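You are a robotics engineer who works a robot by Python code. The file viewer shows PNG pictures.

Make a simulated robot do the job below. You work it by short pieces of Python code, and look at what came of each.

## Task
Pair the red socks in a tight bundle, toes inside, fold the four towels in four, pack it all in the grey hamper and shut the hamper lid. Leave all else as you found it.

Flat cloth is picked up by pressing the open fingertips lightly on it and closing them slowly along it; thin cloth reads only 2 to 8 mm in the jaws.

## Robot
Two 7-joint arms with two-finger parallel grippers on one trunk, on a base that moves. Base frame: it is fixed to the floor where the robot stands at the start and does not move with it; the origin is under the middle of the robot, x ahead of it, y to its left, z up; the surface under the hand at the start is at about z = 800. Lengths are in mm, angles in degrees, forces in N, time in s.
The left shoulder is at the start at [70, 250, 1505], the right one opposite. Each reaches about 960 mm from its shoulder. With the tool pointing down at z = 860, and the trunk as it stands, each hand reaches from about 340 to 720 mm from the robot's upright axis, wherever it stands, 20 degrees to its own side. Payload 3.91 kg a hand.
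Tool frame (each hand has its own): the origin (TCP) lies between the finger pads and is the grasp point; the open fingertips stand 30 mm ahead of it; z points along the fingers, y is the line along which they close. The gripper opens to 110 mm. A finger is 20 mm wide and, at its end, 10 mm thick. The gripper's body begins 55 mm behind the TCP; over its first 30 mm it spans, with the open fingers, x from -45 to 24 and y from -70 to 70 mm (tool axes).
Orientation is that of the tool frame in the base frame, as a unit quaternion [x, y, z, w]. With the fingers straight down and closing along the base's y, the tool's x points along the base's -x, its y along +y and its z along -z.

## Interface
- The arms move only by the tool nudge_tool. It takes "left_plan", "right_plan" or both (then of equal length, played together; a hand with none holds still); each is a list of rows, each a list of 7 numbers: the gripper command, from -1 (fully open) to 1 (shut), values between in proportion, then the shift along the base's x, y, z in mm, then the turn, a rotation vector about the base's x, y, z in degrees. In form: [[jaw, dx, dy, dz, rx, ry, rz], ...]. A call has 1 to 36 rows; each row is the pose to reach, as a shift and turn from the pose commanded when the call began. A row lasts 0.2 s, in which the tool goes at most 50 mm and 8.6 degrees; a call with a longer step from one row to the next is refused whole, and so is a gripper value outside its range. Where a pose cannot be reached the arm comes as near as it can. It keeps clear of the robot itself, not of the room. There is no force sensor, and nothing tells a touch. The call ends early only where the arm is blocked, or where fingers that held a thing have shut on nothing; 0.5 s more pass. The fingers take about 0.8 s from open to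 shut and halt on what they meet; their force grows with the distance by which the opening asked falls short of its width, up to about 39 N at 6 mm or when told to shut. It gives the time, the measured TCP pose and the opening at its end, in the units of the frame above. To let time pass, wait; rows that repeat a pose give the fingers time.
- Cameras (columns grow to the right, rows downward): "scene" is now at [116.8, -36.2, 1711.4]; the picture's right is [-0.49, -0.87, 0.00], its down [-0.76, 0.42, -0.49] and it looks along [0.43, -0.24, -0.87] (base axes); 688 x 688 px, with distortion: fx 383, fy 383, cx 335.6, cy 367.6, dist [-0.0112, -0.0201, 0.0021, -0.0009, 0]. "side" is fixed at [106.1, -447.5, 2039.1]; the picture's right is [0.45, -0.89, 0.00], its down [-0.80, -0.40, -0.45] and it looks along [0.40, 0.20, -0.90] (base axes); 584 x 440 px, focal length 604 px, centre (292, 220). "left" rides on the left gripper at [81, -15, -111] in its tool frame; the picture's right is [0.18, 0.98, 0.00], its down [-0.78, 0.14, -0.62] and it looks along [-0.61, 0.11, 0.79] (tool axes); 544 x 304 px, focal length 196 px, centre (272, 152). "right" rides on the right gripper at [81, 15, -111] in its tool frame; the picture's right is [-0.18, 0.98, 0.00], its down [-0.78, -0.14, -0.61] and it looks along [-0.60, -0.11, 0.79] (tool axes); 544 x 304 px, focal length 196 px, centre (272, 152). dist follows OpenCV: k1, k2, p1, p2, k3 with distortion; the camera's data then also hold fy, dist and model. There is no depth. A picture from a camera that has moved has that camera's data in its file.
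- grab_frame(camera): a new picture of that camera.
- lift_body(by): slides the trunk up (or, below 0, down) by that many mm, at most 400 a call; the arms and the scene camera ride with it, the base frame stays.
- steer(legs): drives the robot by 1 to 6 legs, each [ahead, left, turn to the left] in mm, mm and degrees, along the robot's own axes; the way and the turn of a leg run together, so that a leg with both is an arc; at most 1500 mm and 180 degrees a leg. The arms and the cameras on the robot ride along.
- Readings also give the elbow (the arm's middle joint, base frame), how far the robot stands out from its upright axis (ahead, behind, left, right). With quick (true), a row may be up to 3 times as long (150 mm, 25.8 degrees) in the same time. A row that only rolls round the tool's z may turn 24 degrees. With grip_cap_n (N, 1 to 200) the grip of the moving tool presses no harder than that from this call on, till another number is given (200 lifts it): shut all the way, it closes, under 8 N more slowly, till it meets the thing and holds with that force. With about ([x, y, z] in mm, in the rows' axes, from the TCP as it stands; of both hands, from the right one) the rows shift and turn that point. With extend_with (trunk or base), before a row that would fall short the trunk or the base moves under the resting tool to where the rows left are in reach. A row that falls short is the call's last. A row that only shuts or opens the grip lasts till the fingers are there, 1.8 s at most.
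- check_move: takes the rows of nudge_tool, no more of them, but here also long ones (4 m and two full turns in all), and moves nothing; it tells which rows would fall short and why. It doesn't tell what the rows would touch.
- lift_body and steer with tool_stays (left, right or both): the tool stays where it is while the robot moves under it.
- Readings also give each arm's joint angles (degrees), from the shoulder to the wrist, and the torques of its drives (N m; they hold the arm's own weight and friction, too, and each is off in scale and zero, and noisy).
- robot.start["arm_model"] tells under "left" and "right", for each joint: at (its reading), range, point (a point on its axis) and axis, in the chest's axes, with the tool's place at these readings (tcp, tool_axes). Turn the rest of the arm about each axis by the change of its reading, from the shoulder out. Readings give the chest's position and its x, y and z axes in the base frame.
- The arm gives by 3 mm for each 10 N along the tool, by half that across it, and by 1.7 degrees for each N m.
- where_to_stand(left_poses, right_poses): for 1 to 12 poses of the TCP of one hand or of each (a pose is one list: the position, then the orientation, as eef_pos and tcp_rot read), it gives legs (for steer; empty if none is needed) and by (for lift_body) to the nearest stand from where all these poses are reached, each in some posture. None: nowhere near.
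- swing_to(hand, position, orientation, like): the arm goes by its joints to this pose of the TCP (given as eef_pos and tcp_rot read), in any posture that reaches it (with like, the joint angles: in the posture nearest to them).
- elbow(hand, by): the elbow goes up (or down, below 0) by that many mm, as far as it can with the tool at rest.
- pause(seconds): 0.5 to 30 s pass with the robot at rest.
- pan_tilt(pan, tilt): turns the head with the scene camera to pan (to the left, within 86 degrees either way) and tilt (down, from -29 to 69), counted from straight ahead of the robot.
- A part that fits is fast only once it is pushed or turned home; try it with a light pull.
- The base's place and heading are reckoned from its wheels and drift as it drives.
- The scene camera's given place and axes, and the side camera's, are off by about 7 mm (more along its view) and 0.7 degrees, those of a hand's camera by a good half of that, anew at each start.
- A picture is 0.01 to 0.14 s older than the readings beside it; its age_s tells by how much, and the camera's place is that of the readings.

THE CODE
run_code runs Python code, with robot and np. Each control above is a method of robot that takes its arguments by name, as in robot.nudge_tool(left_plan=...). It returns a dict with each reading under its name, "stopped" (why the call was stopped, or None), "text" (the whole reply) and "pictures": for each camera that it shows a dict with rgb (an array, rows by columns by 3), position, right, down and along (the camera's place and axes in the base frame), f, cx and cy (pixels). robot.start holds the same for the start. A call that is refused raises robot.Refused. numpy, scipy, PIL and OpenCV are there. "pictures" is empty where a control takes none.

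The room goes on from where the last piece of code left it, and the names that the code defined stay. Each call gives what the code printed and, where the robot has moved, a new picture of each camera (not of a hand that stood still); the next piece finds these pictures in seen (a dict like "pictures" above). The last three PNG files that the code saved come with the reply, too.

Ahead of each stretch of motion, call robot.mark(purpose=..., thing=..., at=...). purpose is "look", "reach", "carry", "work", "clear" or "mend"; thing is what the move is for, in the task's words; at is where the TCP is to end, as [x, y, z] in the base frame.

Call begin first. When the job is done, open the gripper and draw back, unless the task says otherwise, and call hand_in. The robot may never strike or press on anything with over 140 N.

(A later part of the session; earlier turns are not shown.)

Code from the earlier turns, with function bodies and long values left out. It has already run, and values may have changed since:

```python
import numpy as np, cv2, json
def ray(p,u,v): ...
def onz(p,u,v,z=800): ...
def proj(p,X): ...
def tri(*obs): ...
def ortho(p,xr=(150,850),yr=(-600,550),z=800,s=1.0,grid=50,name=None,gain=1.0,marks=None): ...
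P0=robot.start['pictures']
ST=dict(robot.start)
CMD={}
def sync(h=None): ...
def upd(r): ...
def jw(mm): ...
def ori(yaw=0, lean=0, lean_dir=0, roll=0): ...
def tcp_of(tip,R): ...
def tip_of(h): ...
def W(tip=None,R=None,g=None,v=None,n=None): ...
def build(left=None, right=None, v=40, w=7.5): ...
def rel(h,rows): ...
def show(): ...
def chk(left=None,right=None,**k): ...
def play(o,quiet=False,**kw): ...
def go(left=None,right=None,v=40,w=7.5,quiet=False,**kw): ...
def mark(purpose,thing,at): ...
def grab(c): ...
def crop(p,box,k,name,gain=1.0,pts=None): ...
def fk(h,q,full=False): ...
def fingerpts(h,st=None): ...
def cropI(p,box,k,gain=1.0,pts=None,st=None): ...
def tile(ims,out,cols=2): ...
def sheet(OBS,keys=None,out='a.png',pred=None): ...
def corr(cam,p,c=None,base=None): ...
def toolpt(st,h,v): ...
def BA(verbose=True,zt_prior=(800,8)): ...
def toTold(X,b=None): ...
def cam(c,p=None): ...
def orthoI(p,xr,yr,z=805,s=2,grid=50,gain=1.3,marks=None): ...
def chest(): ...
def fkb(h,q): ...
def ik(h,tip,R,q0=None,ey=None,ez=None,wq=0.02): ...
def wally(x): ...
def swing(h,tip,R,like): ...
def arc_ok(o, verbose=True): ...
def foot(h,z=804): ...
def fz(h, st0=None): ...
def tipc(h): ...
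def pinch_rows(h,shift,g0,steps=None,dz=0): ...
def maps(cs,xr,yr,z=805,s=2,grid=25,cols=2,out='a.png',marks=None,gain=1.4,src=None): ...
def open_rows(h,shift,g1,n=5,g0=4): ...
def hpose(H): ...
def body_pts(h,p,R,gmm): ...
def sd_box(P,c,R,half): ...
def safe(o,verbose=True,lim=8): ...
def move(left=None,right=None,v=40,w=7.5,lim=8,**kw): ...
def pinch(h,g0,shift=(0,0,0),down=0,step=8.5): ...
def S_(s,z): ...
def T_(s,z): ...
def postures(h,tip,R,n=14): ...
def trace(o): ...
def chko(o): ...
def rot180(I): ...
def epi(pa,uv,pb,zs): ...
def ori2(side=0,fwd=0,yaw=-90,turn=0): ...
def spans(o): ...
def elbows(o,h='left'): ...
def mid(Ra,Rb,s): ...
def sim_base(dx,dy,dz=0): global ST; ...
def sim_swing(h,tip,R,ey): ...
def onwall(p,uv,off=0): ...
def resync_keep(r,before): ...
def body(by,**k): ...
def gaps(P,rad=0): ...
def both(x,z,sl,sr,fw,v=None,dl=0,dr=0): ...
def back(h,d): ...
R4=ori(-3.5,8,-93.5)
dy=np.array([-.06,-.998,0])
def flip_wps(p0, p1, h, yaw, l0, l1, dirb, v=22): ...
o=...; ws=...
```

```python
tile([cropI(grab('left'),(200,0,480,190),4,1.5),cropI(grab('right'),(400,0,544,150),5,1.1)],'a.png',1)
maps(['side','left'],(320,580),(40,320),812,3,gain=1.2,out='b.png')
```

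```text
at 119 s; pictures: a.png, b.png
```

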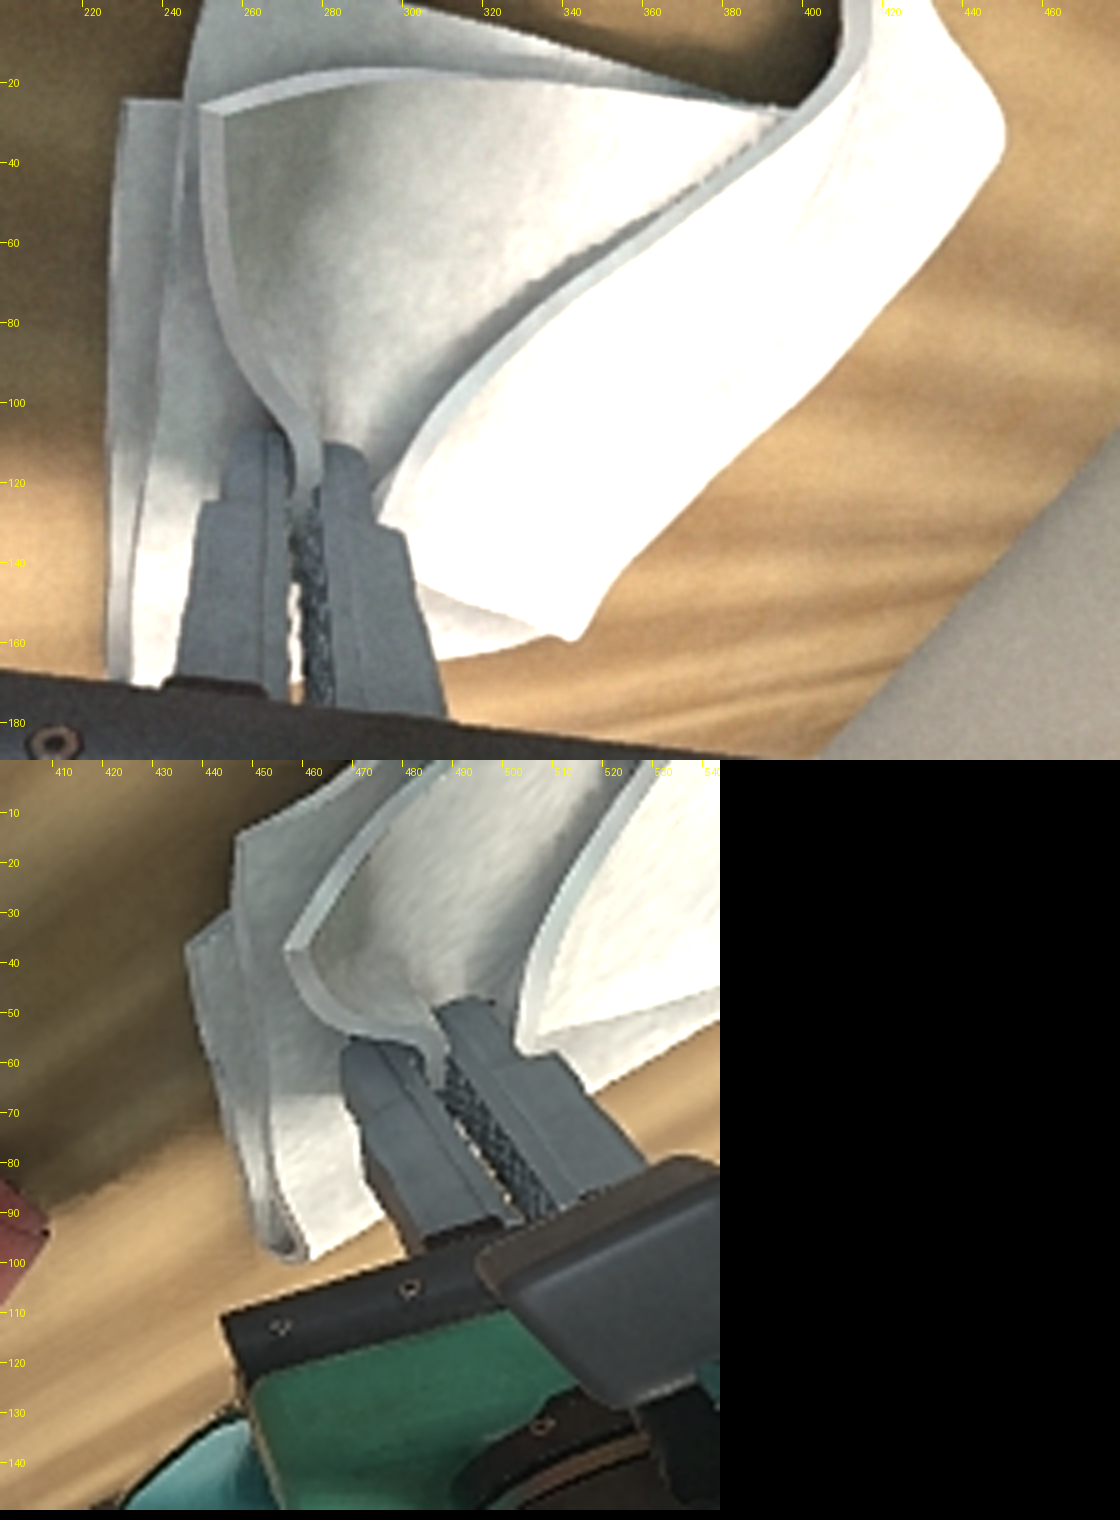

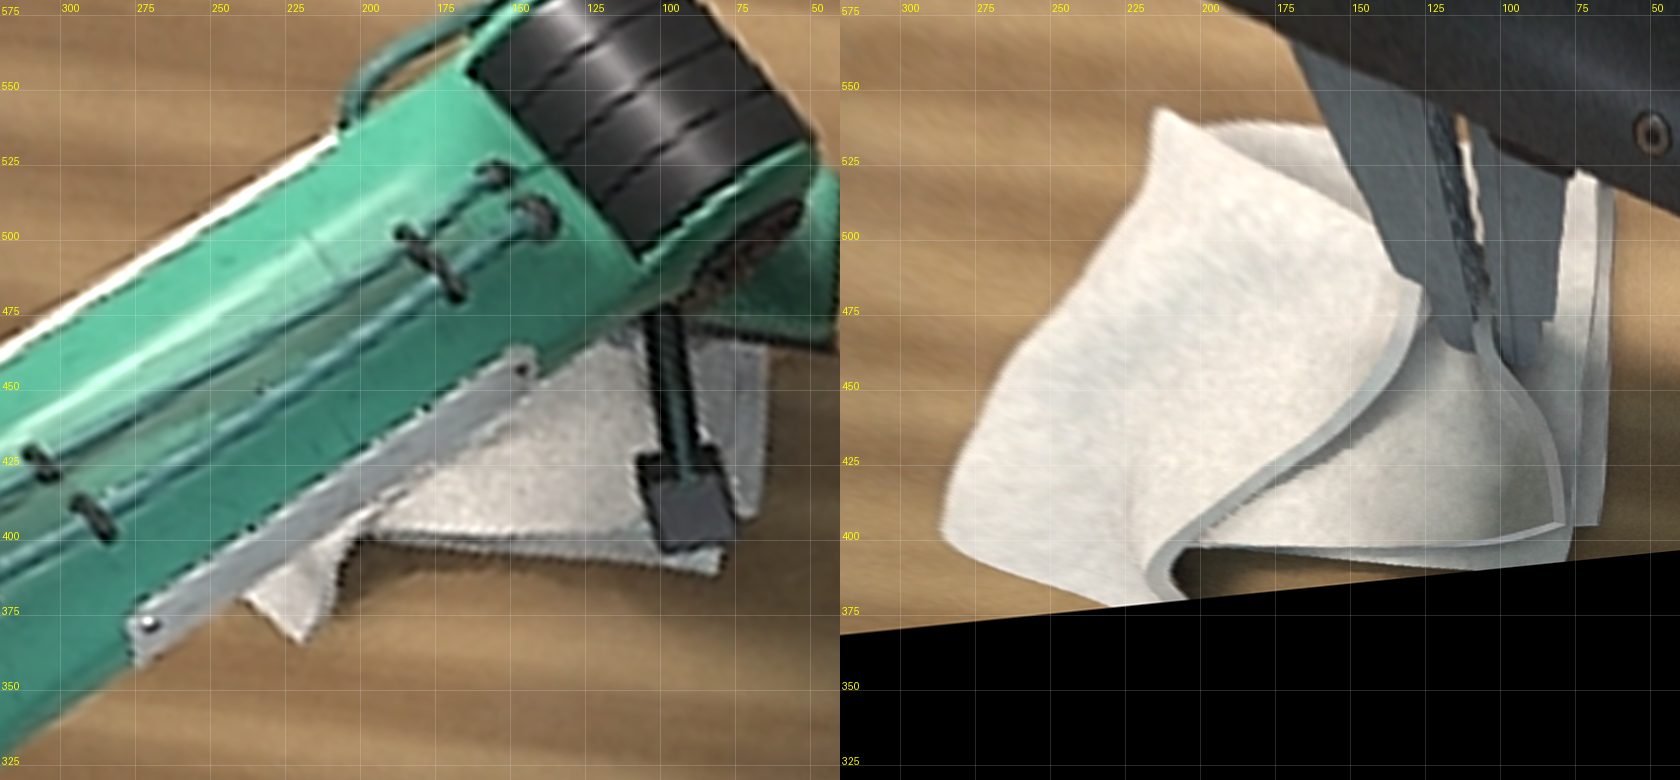

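```python
mark('mend','white towel',[365,225,910])
o=build([W(tipc('left')+[0,0,1],g=18,n=1.5),W(back('left',36)+[0,-4,0],g=22,v=16),W([430,140,905],ori(-15,8,90),36,v=30),W([362,235,885],ori(-35,0),46,v=30)])
if safe(o) and chko(o): play(o)
maps(['scene','side','left','right'],(310,570),(40,320),808,2.8,gain=1.1)
cropI(grab('left'),(100,0,420,190),4,1.3).save('b.png')
```

```text
left 11 rows; elbow end [  99.8  490.7 1161.1] ik err 0.0 q6 -94.0 q7 11.0 45.0 {'hand-hamper': (40, 3), 'elbow-wall': (32, 10)}
check: every row is in reach
rows 11 t 126.5 wall 7
left tip [362.  235.1 885.2] err [-0.1  0.1  0.2] w 46.8 elb [95.9, 491.0, 1158.8] q [25.2, 26.5, -60.7, 93.2, 34.7, -84.3, 11.1]
right tip [ 268.4 -108.6  931.3] err [-1.5  1.5  1.4] w 59.5 elb [-16.0, -398.9, 1147.1] q [-14.3, 31.9, -31.3, 123.5, 13.2, -84.6, 84.3]
at 127 s; pictures: scene, left, side, a.png, b.png
```

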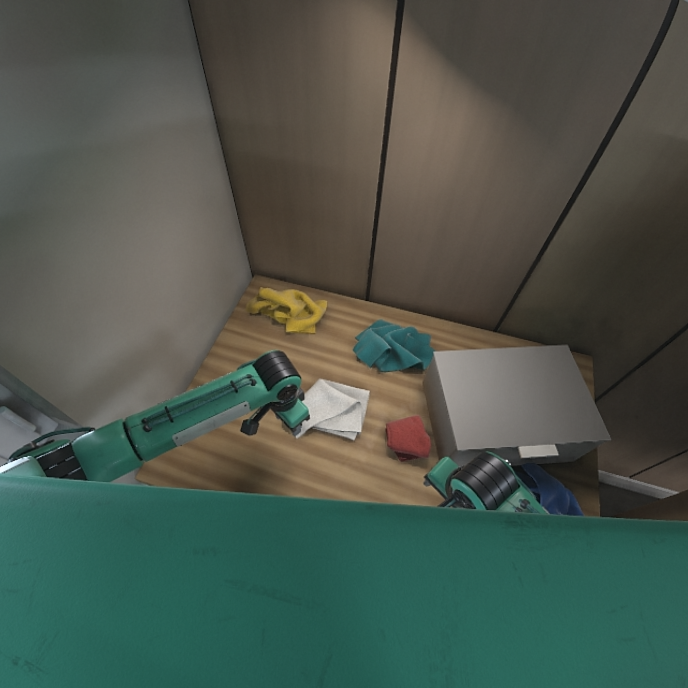

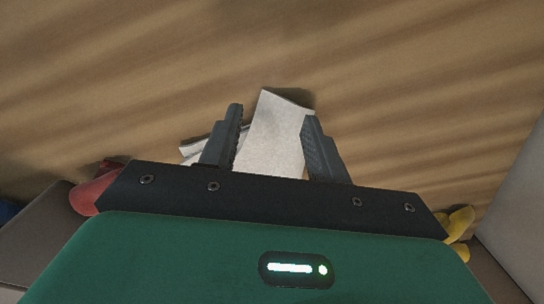

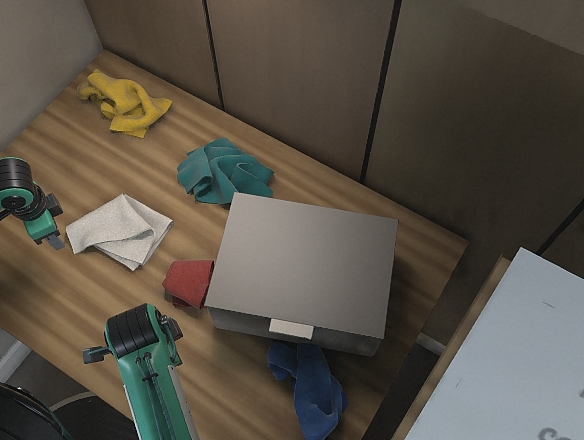

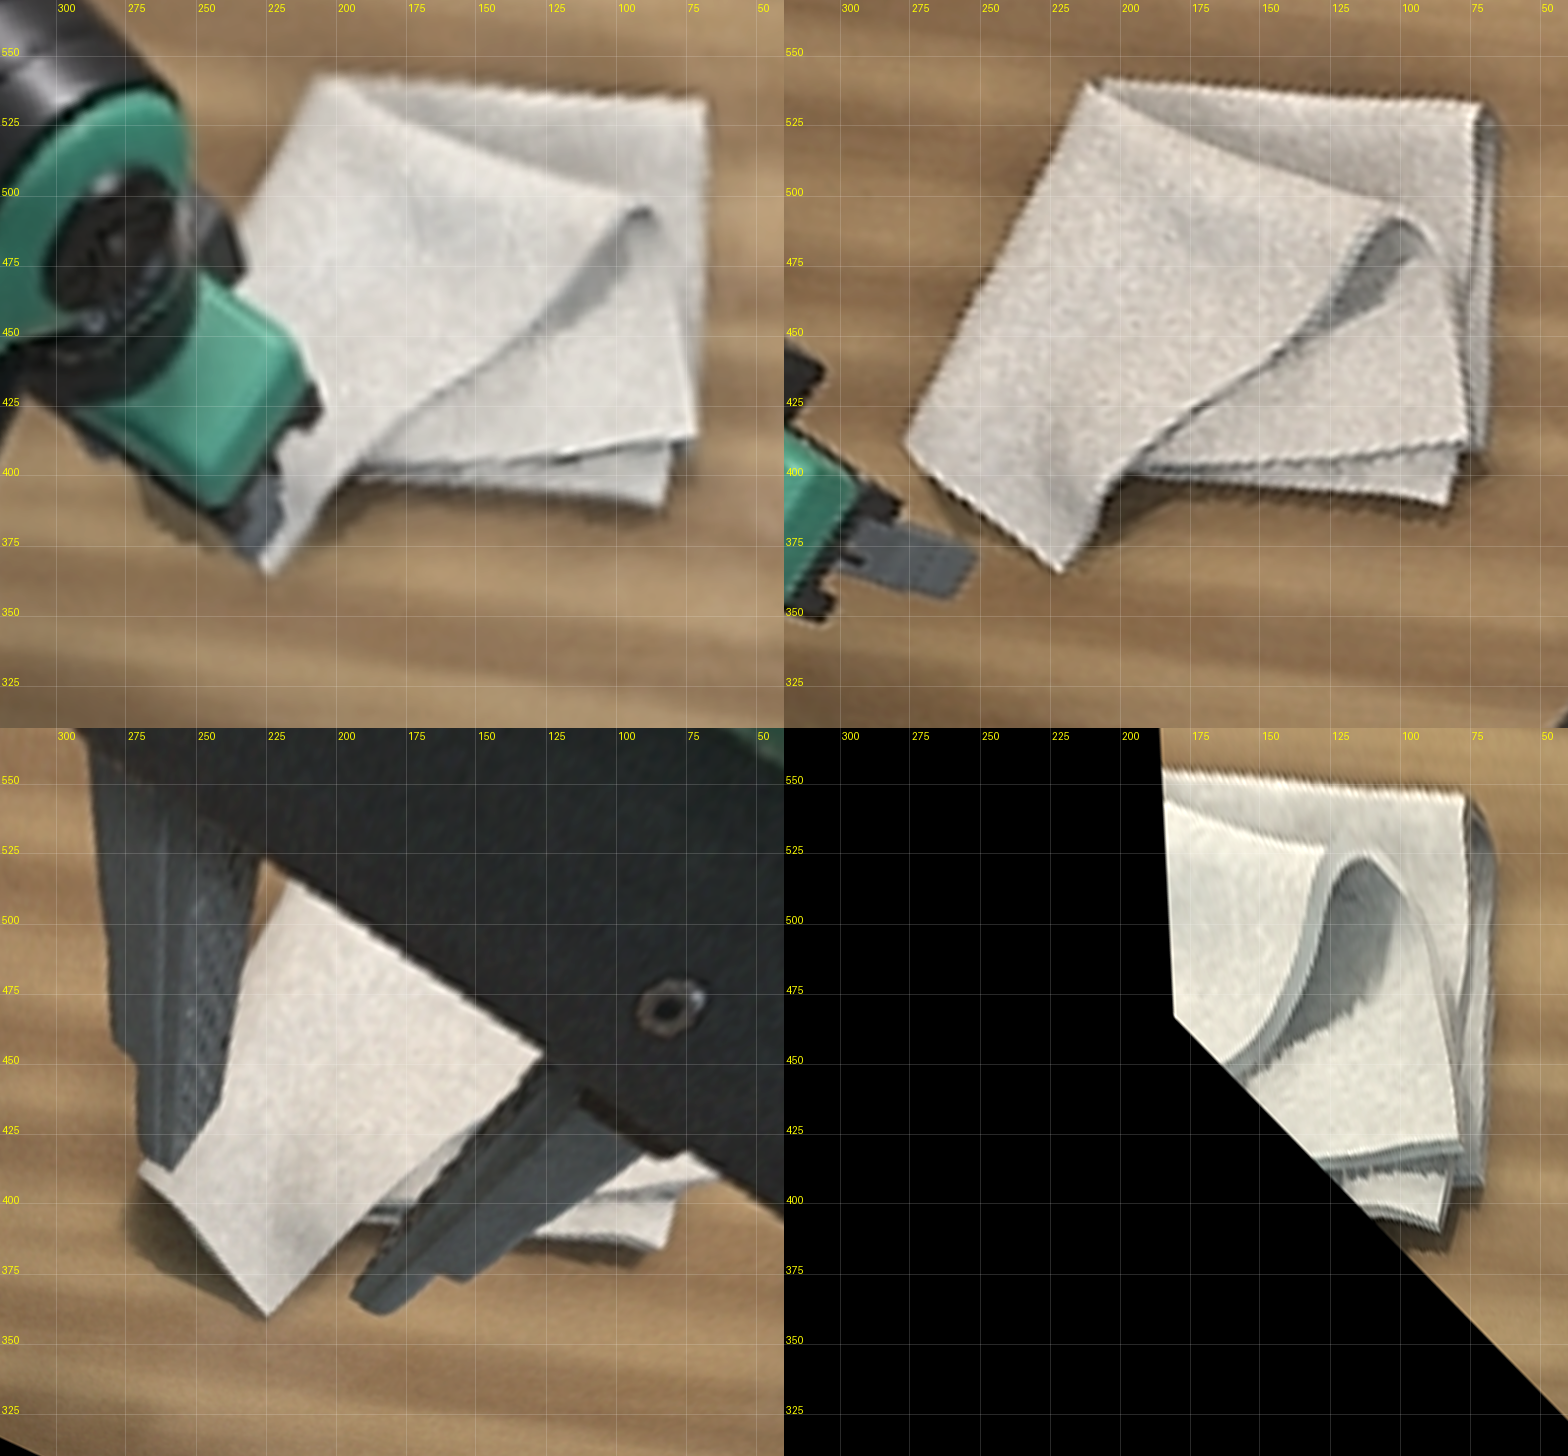

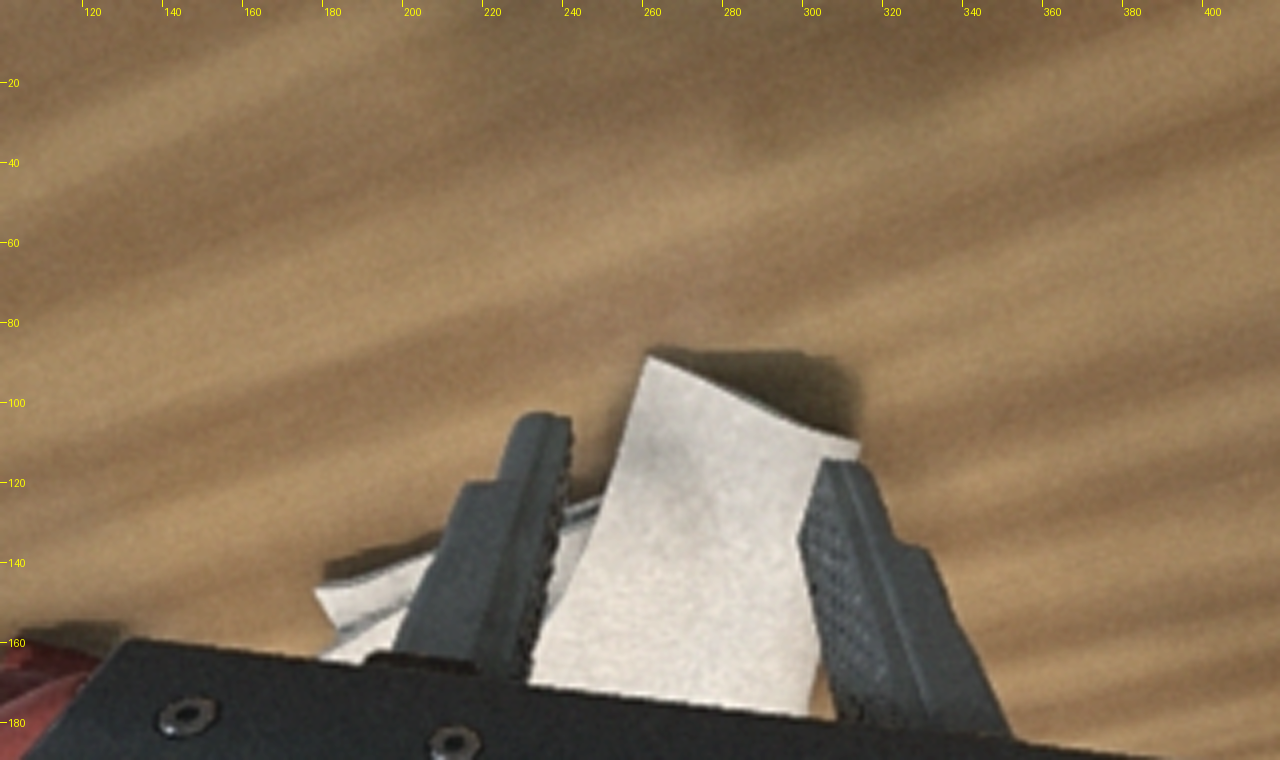

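```python
def dv(b): return np.array([np.cos(np.radians(b)),np.sin(np.radians(b)),0])
def touch(h,want=2.6,bias=0.0,maxd=4):
    # how much further to press so that the arm gives by 'want' mm
    e=ST[h+'_eef_pos'][2]-CMD[h][0][2]-bias; return float(np.clip(want-e,-3,maxd)),e
mark('mend','white towel',[374,225,828])
r=upd(robot.elbow(hand='left',by=-55)); print(ST['left_elbow'])
R5=ori(-80,4,10)
if move(left=[W([368,229,850],ori(-68,2,10),42,v=25),W([374,225,820],R5,40,v=18),W([374,225,796.5],v=10)]):
    d,e=touch('left'); print(d,e)
    if e>0.6:
        play({'left':pinch('left',40,14*dv(10),d,step=7)})
cropI(grab('left'),(150,0,400,190),4,1.4).save('a.png')
```

```text
[38.8, 419.9, 1110.0]
left 9 rows; elbow end [  72.8  431.8 1123.6] ik err 0.0 q6 -91.0 q7 -42.0 -10.0 {}
rows 9 t 130.0 wall 1
left tip [374.3 224.7 799. ] err [ 0.3 -0.4  2.5] w 40.6 elb [72.1, 434.0, 1124.0] q [18.6, 18.3, -55.0, 78.6, 23.0, -73.5, -40.9]
right tip [ 267.8 -109.1  931.1] err [-2.1  1.   1.2] w 59.5 elb [-14.9, -397.9, 1146.9] q [-14.3, 31.9, -31.3, 123.5, 13.3, -84.6, 84.3]
0.12692150779478206 2.473078492205218
rows 7 t 131.7 wall 2
left tip [388.5 226.8 799.9] err [ 0.6 -0.5  3.5] w 2.5 elb [82.0, 431.9, 1126.8] q [20.0, 17.7, -54.5, 76.6, 24.3, -72.9, -42.5]
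right tip [ 268.2 -109.1  931.1] err [-1.7  0.9  1.2] w 59.5 elb [-14.9, -397.9, 1146.9] q [-14.2, 31.9, -31.3, 123.4, 13.3, -84.6, 84.3]
at 132 s; pictures: scene, left, side, a.png
```

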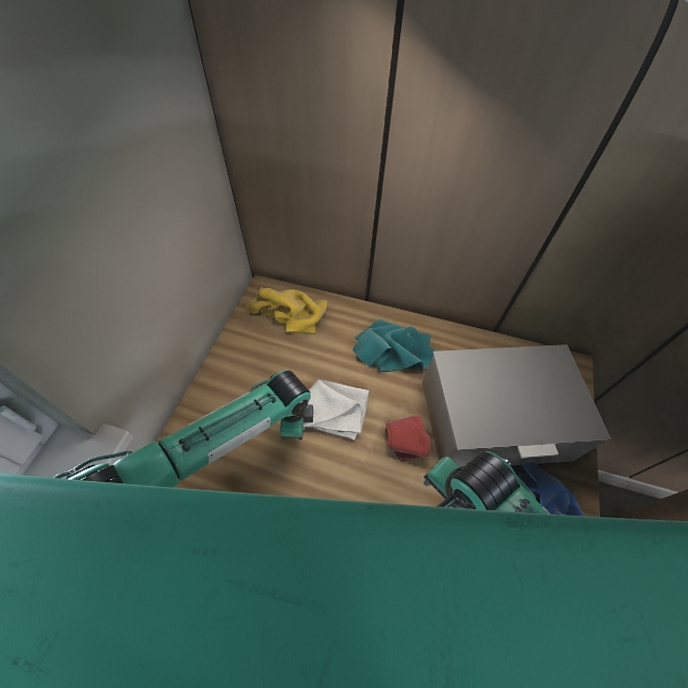

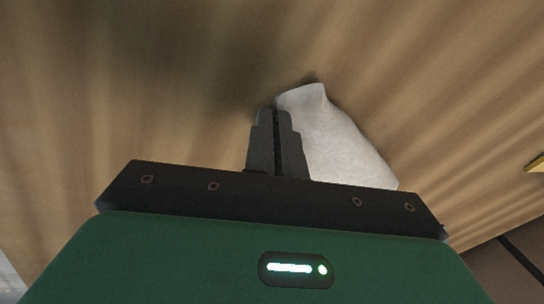

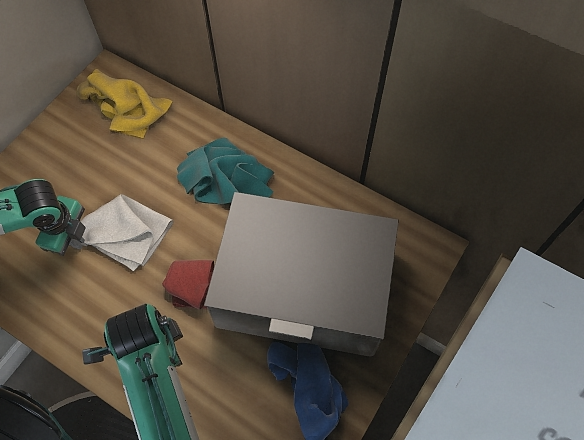

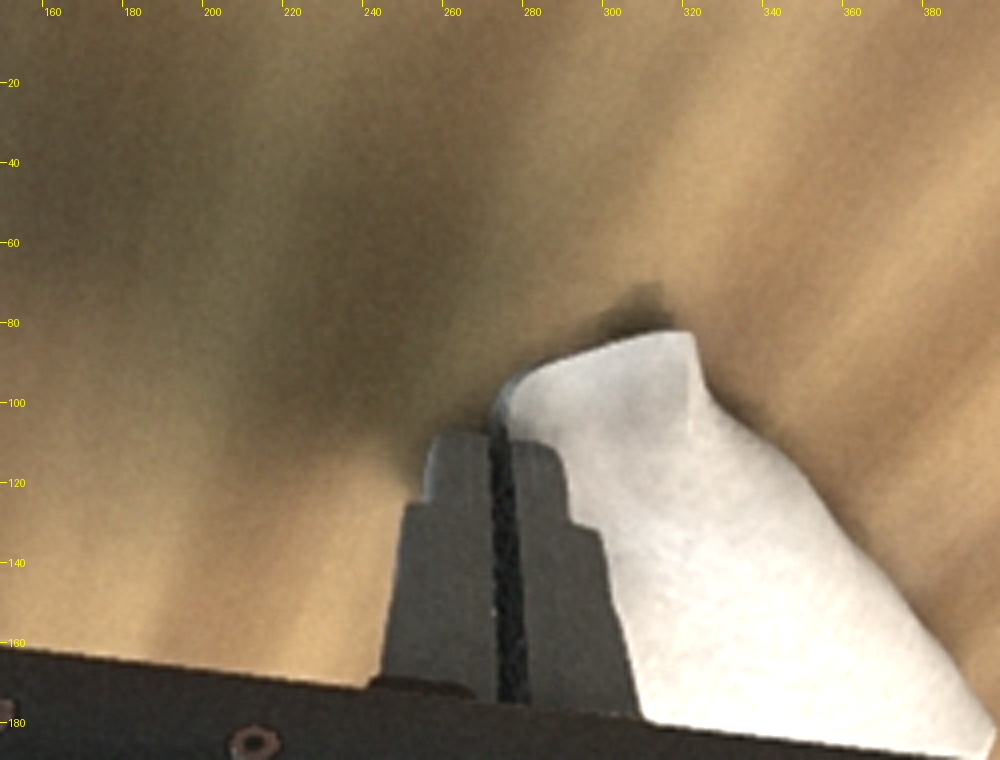

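```python
Re=ori(-50,24,42)
mark('mend','white towel',tcp_of([420,94,820],Re))
o=build([W([392,218,830],ori(-76,8,14),v=18),W([408,165,858],ori(-64,15,28),v=20),W([422,112,846],ori(-53,21,38),v=20),W([421,94,820],Re,v=15)])
if safe(o) and chko(o): play(o)
maps(['scene','side','left','right'],(340,570),(40,300),812,3,gain=1.1)
cropI(grab('left'),(150,0,470,190),4,1.3).save('b.png')
```

```text
left 10 rows; elbow end [ 100.2  287.2 1113.6] ik err 0.0 q6 -82.0 q7 -39.0 1.0 {}
hands gap 51
check: every row is in reach
rows 10 t 134.1 wall 3
left tip [421.4  93.  820.5] err [ 0.4 -1.   0.5] w 2.5 elb [98.2, 288.0, 1111.9] q [18.8, -3.0, -57.6, 66.0, -10.1, -79.0, 0.3]
right tip [ 268.7 -109.9  930.8] err [-1.2  0.1  0.9] w 59.5 elb [-14.9, -397.9, 1146.9] q [-14.3, 31.9, -31.3, 123.5, 13.2, -84.6, 84.3]
at 134 s; pictures: scene, left, side, a.png, b.png
```

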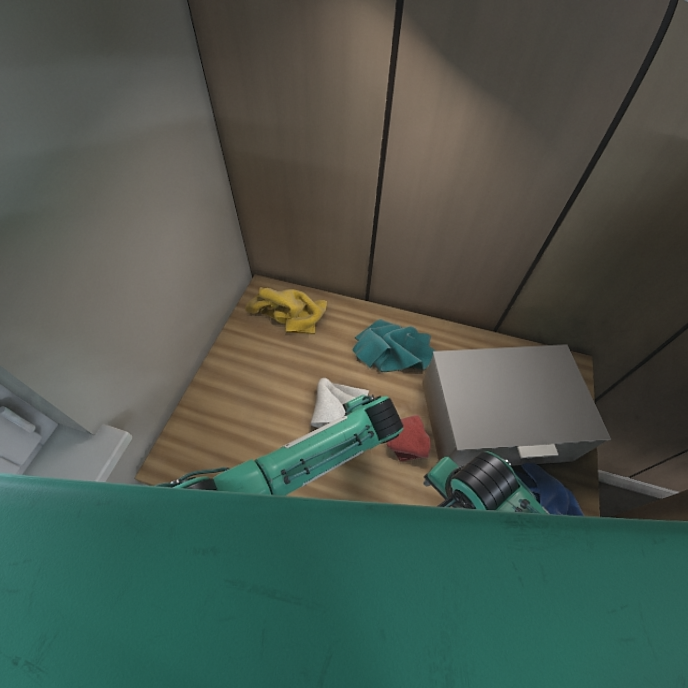

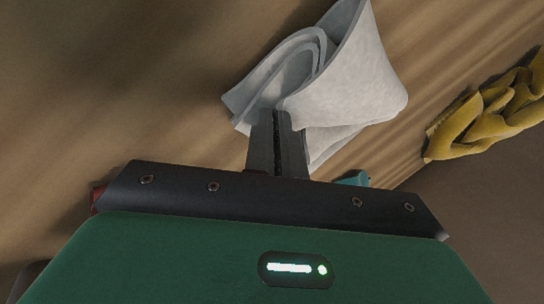

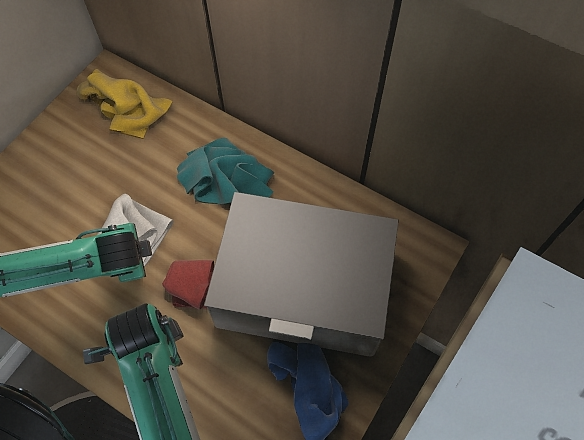

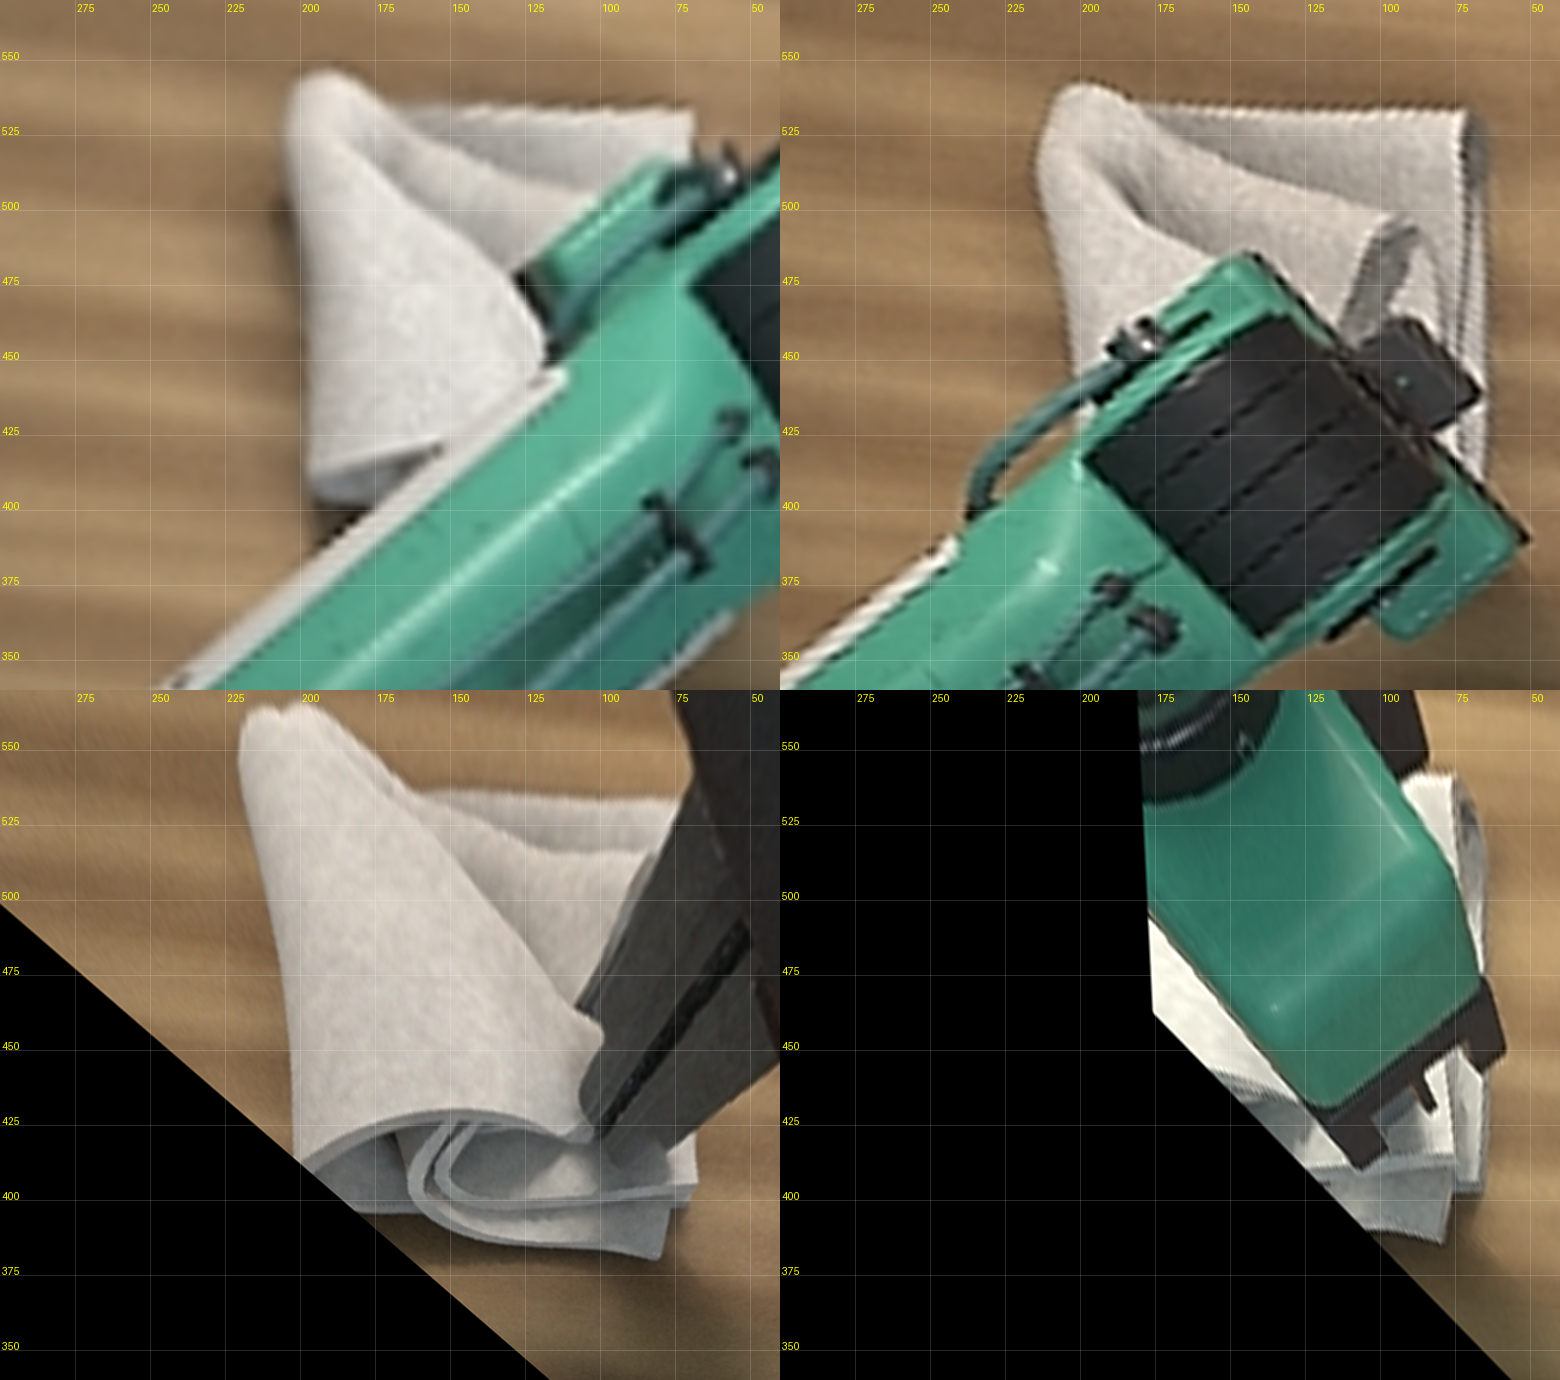

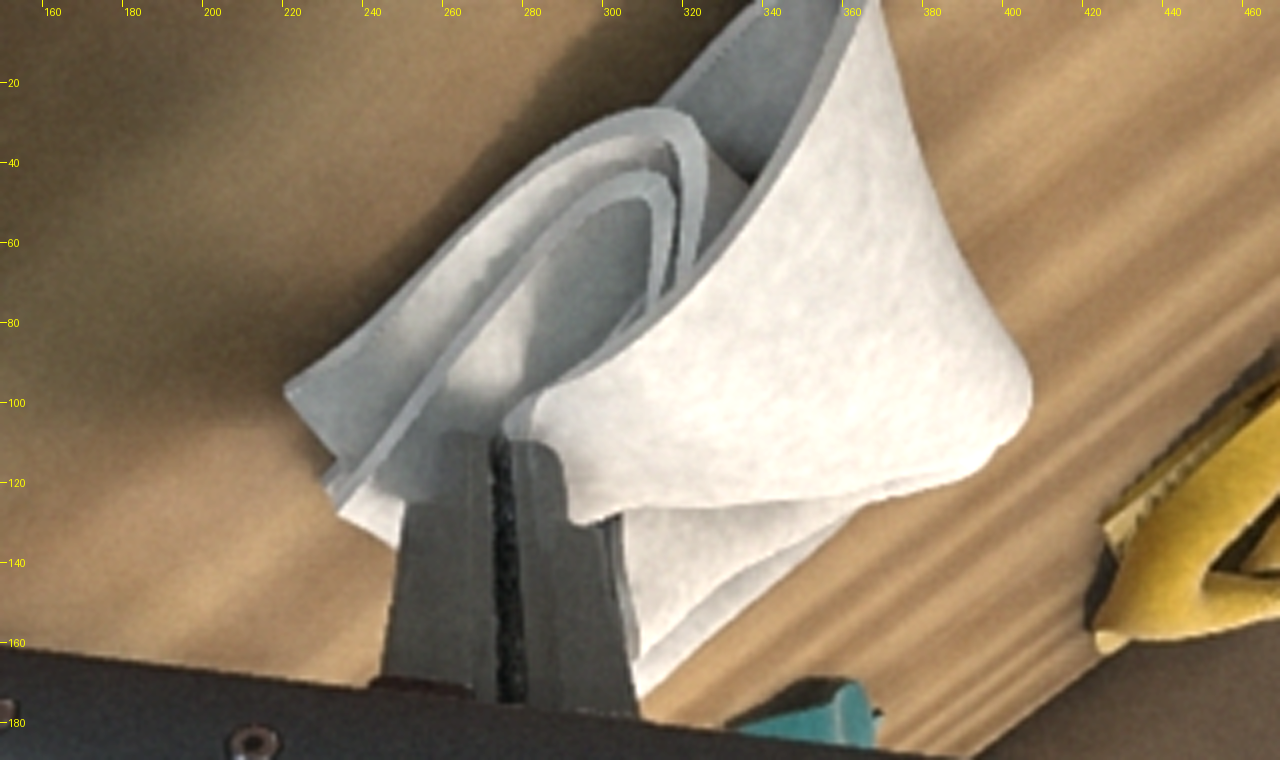

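```python
def plan_ok(o,lim=15):
    return safe(o,lim=lim) and chko(o)
Rh=ori(25,62,-50)
o=build(left=[W([430,120,880],ori(-42,18,25),v=28),W([450,170,1010],ori(-18,30,-22)),W([480,190,1150],ori(8,50,-42)),W([510,190,1270],Rh,v=28)],
        right=[W([268,-105,935],ori(-30,14,22)),W([280,-80,955],ori(-10,35,28)),W([305,-45,985],ori(12,58,33)),W([335,-10,1020],ori(35,80,35),60)],v=40)
mark('mend','white towel',tcp_of([510,190,1270],Rh))
if plan_ok(o): play(o)
else: trace(o)
```

```text
left 17 rows; elbow end [ 117.9  295.6 1120.4] ik err 0.0 q6 -92.0 q7 -1.0 38.0 {}
right 17 rows; elbow end [-145.5 -327.  1149.4] ik err 0.0 q6 -82.0 q7 63.0 83.0 {}
check: every row is in reach
STOP stopped in row 6 (right hand): the arm was blocked; the commanded pose is now the measured one 354.1381390004012
time: 136.3
left_eef_pos: [425.2, 134.3, 944.9]
left_tcp_rot: [0.302, 0.939, 0.065, 0.149]
left_gripper_width: 2.2
left_joint angles: [14.3, 5.5, -44.6, 90.3, 1.4, -82.7, 1.2]
left_joint torques: [14.84, -2.69, 2.25, 8.89, -0.36, -0.13, 0.01]
left_elbow: [63.9, 347.1, 1102.0]
right_eef_pos: [260.1, -96.5, 971.5]
right_tcp_rot: [0.215, 0.961, 0.104, 0.138]
right_gripper_width: 59.5
right_joint angles: [-19.1, 32.2, -31.4, 126.5, 6.0, -74.4, 76.3]
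right_joint torques: [2.43, 6.01, 1.18, 9.85, -0.11, 0.38, 0.16]
right_elbow: [-42.9, -403.0, 1155.1]
left joints allow a turn about the tool's z of: [250.0, -60.0]
right joints allow a turn about the tool's z of: [100.0, -330.0]
trunk travel left (down, up): [-921.0, 19.0]
robot x, y, heading: [-76.7, 52.6, 7.6]
stands out: [550.0, 290.0, 350.0, 540.0]
chest position: [-76.2, 48.7, 1485.8]
chest axes: [[0.9904, 0.1386, -0.0018], [-0.1386, 0.9904, 0.0014], [0.002, -0.0011, 1.0]]
head pan, tilt: [2.9, 57.9]
stopped in row 6 (right hand): the arm was blocked; the commanded pose is now the measured one
at 136 s; pictures: scene, right, left, side
```

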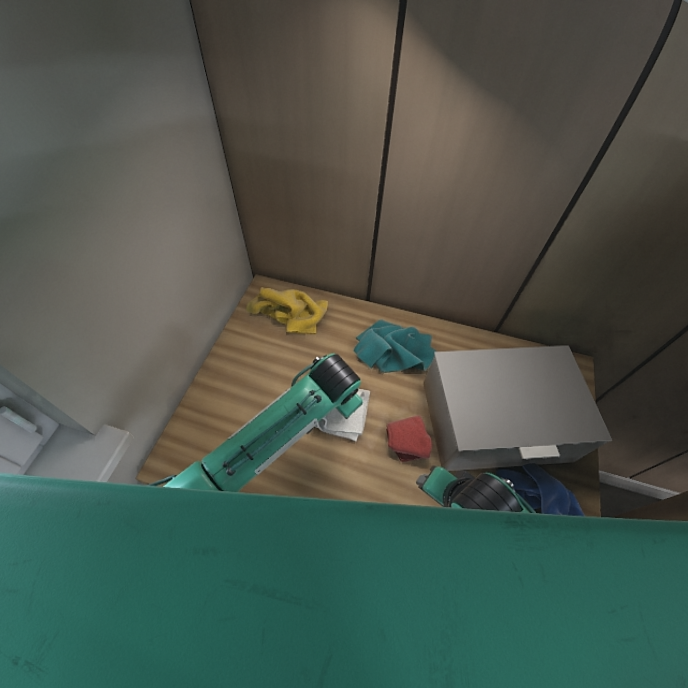

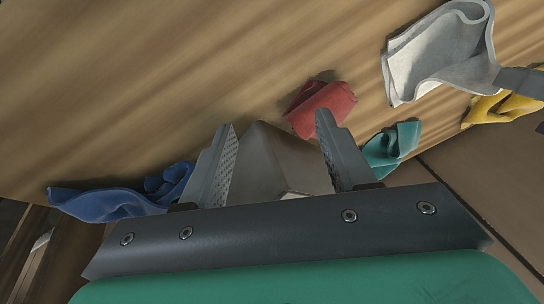

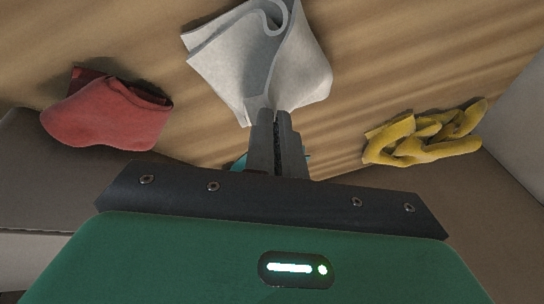

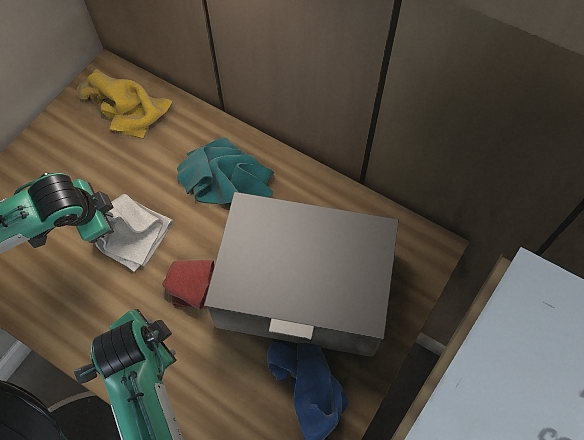

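```python
mark('mend','blocked right arm',ST['right_eef_pos'])
r=upd(robot.pan_tilt(pan=-86,tilt=42)); print(r['stopped'])
Gr=grab('scene'); cropI(Gr,(0,0,688,688),2,1.5,[proj(cam('scene',Gr),ST['right_elbow'])],st=50).save('a.png')
print(tri((cam('side',P0['side']),521,247),(cam('scene',P0['scene']),604,69)))
```

```text
None
(array([ 397.4, -530.6, 1534.7]), [0.8, 0.8])
at 138 s; pictures: scene, side, a.png
```

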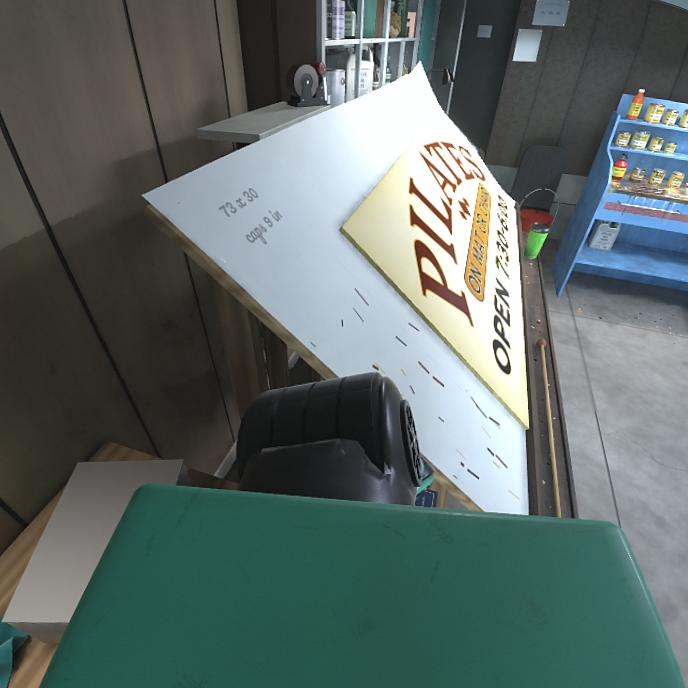

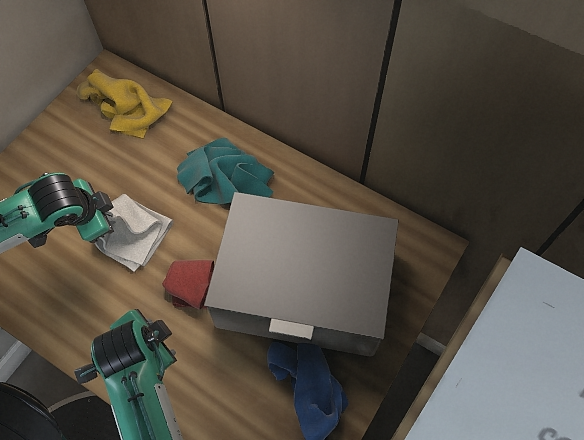

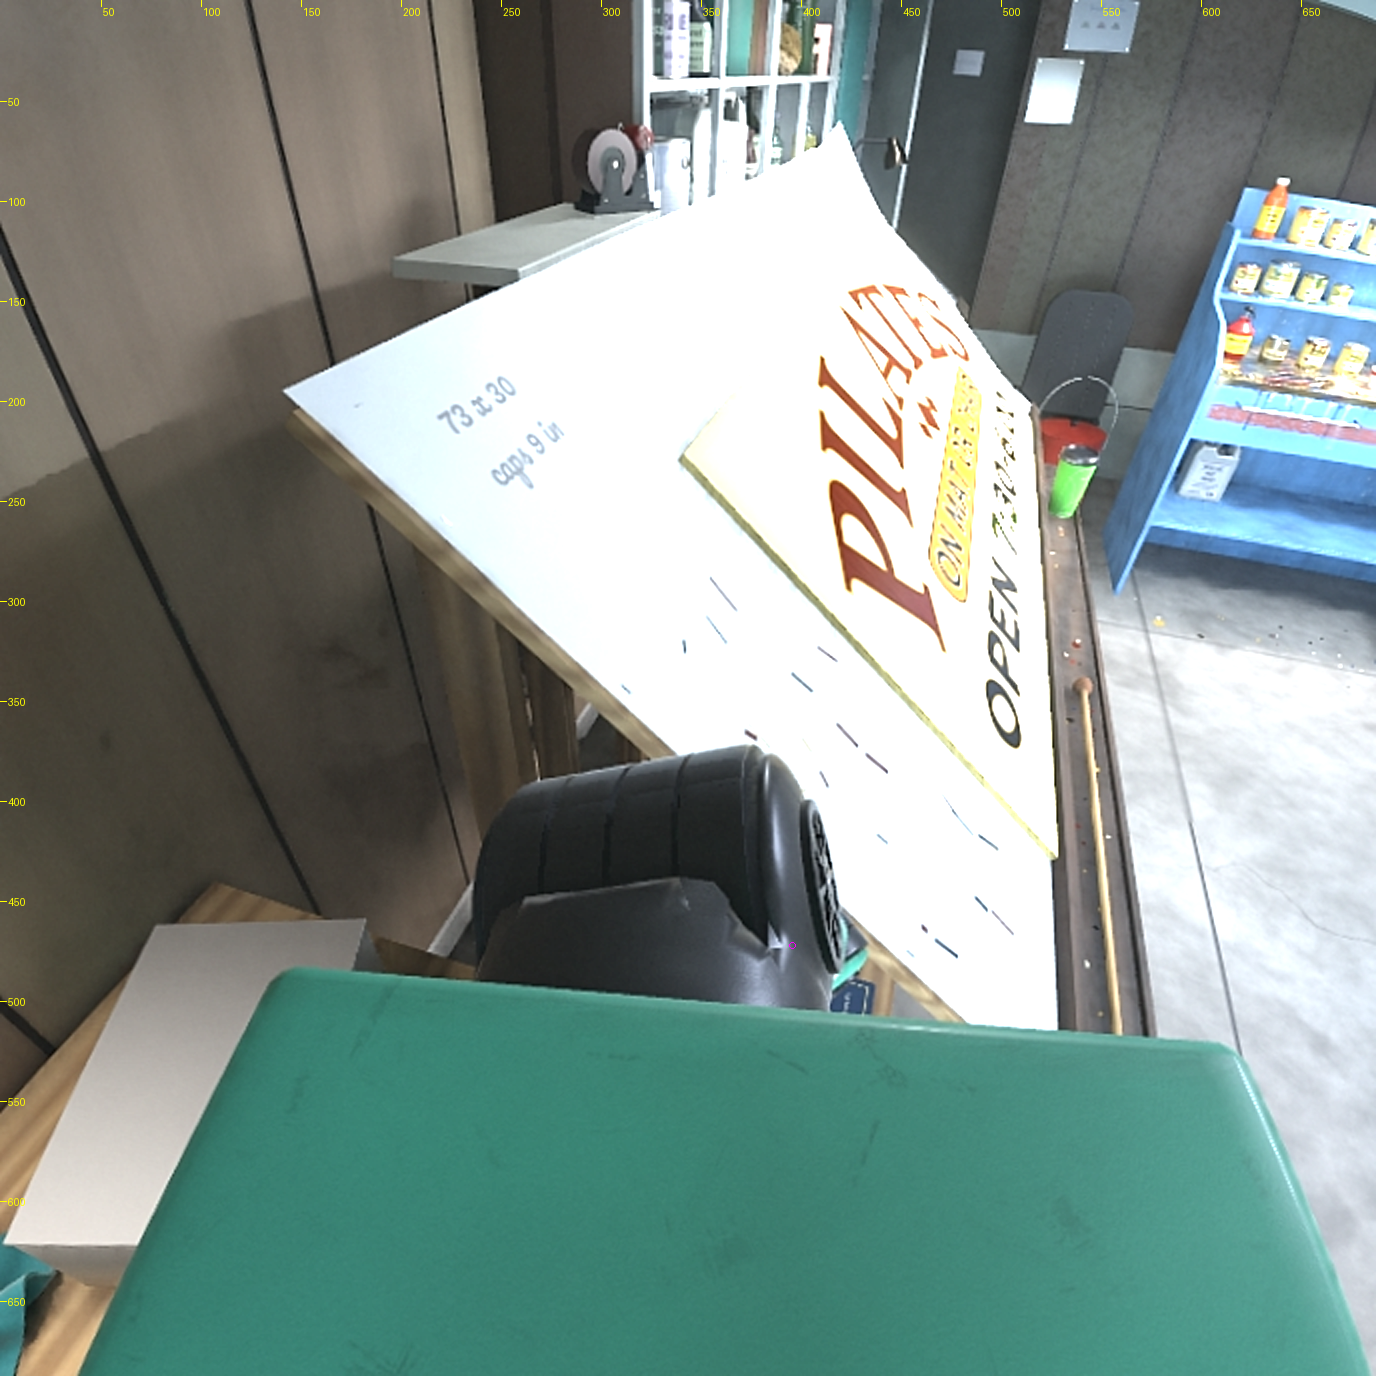

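```python
Cr=cam('scene',Gr); print(tri((cam('side',P0['side']),521,247),(cam('scene',P0['scene']),604,69),(Cr,141,194)))
E0=tri((cam('side',P0['side']),521,247),(cam('scene',P0['scene']),604,69),(Cr,141,194))[0]
# edge line from two image lines
def plane(p,a,b):
    o1,d1=ray(p,*a); _,d2=ray(p,*b); n=np.cross(d1,d2); return n/np.linalg.norm(n)
n1=plane(Cr,(147,206),(485,510)); n2=plane(cam('side',P0['side']),(521,247),(405,440)); n3=plane(cam('scene',P0['scene']),(604,69),(638,330))
dE=np.linalg.svd(np.array([n1,n2,n3]))[2][-1]; dE*=-np.sign(dE[2]); 
with np.printoptions(precision=3): print(dE,np.linalg.svd(np.array([n1,n2,n3]))[1])
for s in(0,200,400,600,800,950): print(E0+s*dE)
el=np.array(ST['right_elbow']); v=el-E0; print('elbow to edge',np.linalg.norm(v-(v@dE)*dE), v-(v@dE)*dE)
```

```text
(array([ 395.8, -531.1, 1535.9]), [1.9, 1.6, 2.8])
[-0.75   0.07  -0.658] [1.623 0.604 0.01 ]
[ 395.8 -531.1 1535.9]
[ 245.8 -517.2 1404.3]
[  95.9 -503.2 1272.7]
[ -54.1 -489.3 1141.1]
[-204.1 -475.3 1009.5]
[-316.5 -464.9  910.8]
elbow to edge 87.4511763763825 [ 3.  87.2  5.9]
at 138 s; pictures: none, as the robot has not moved
```

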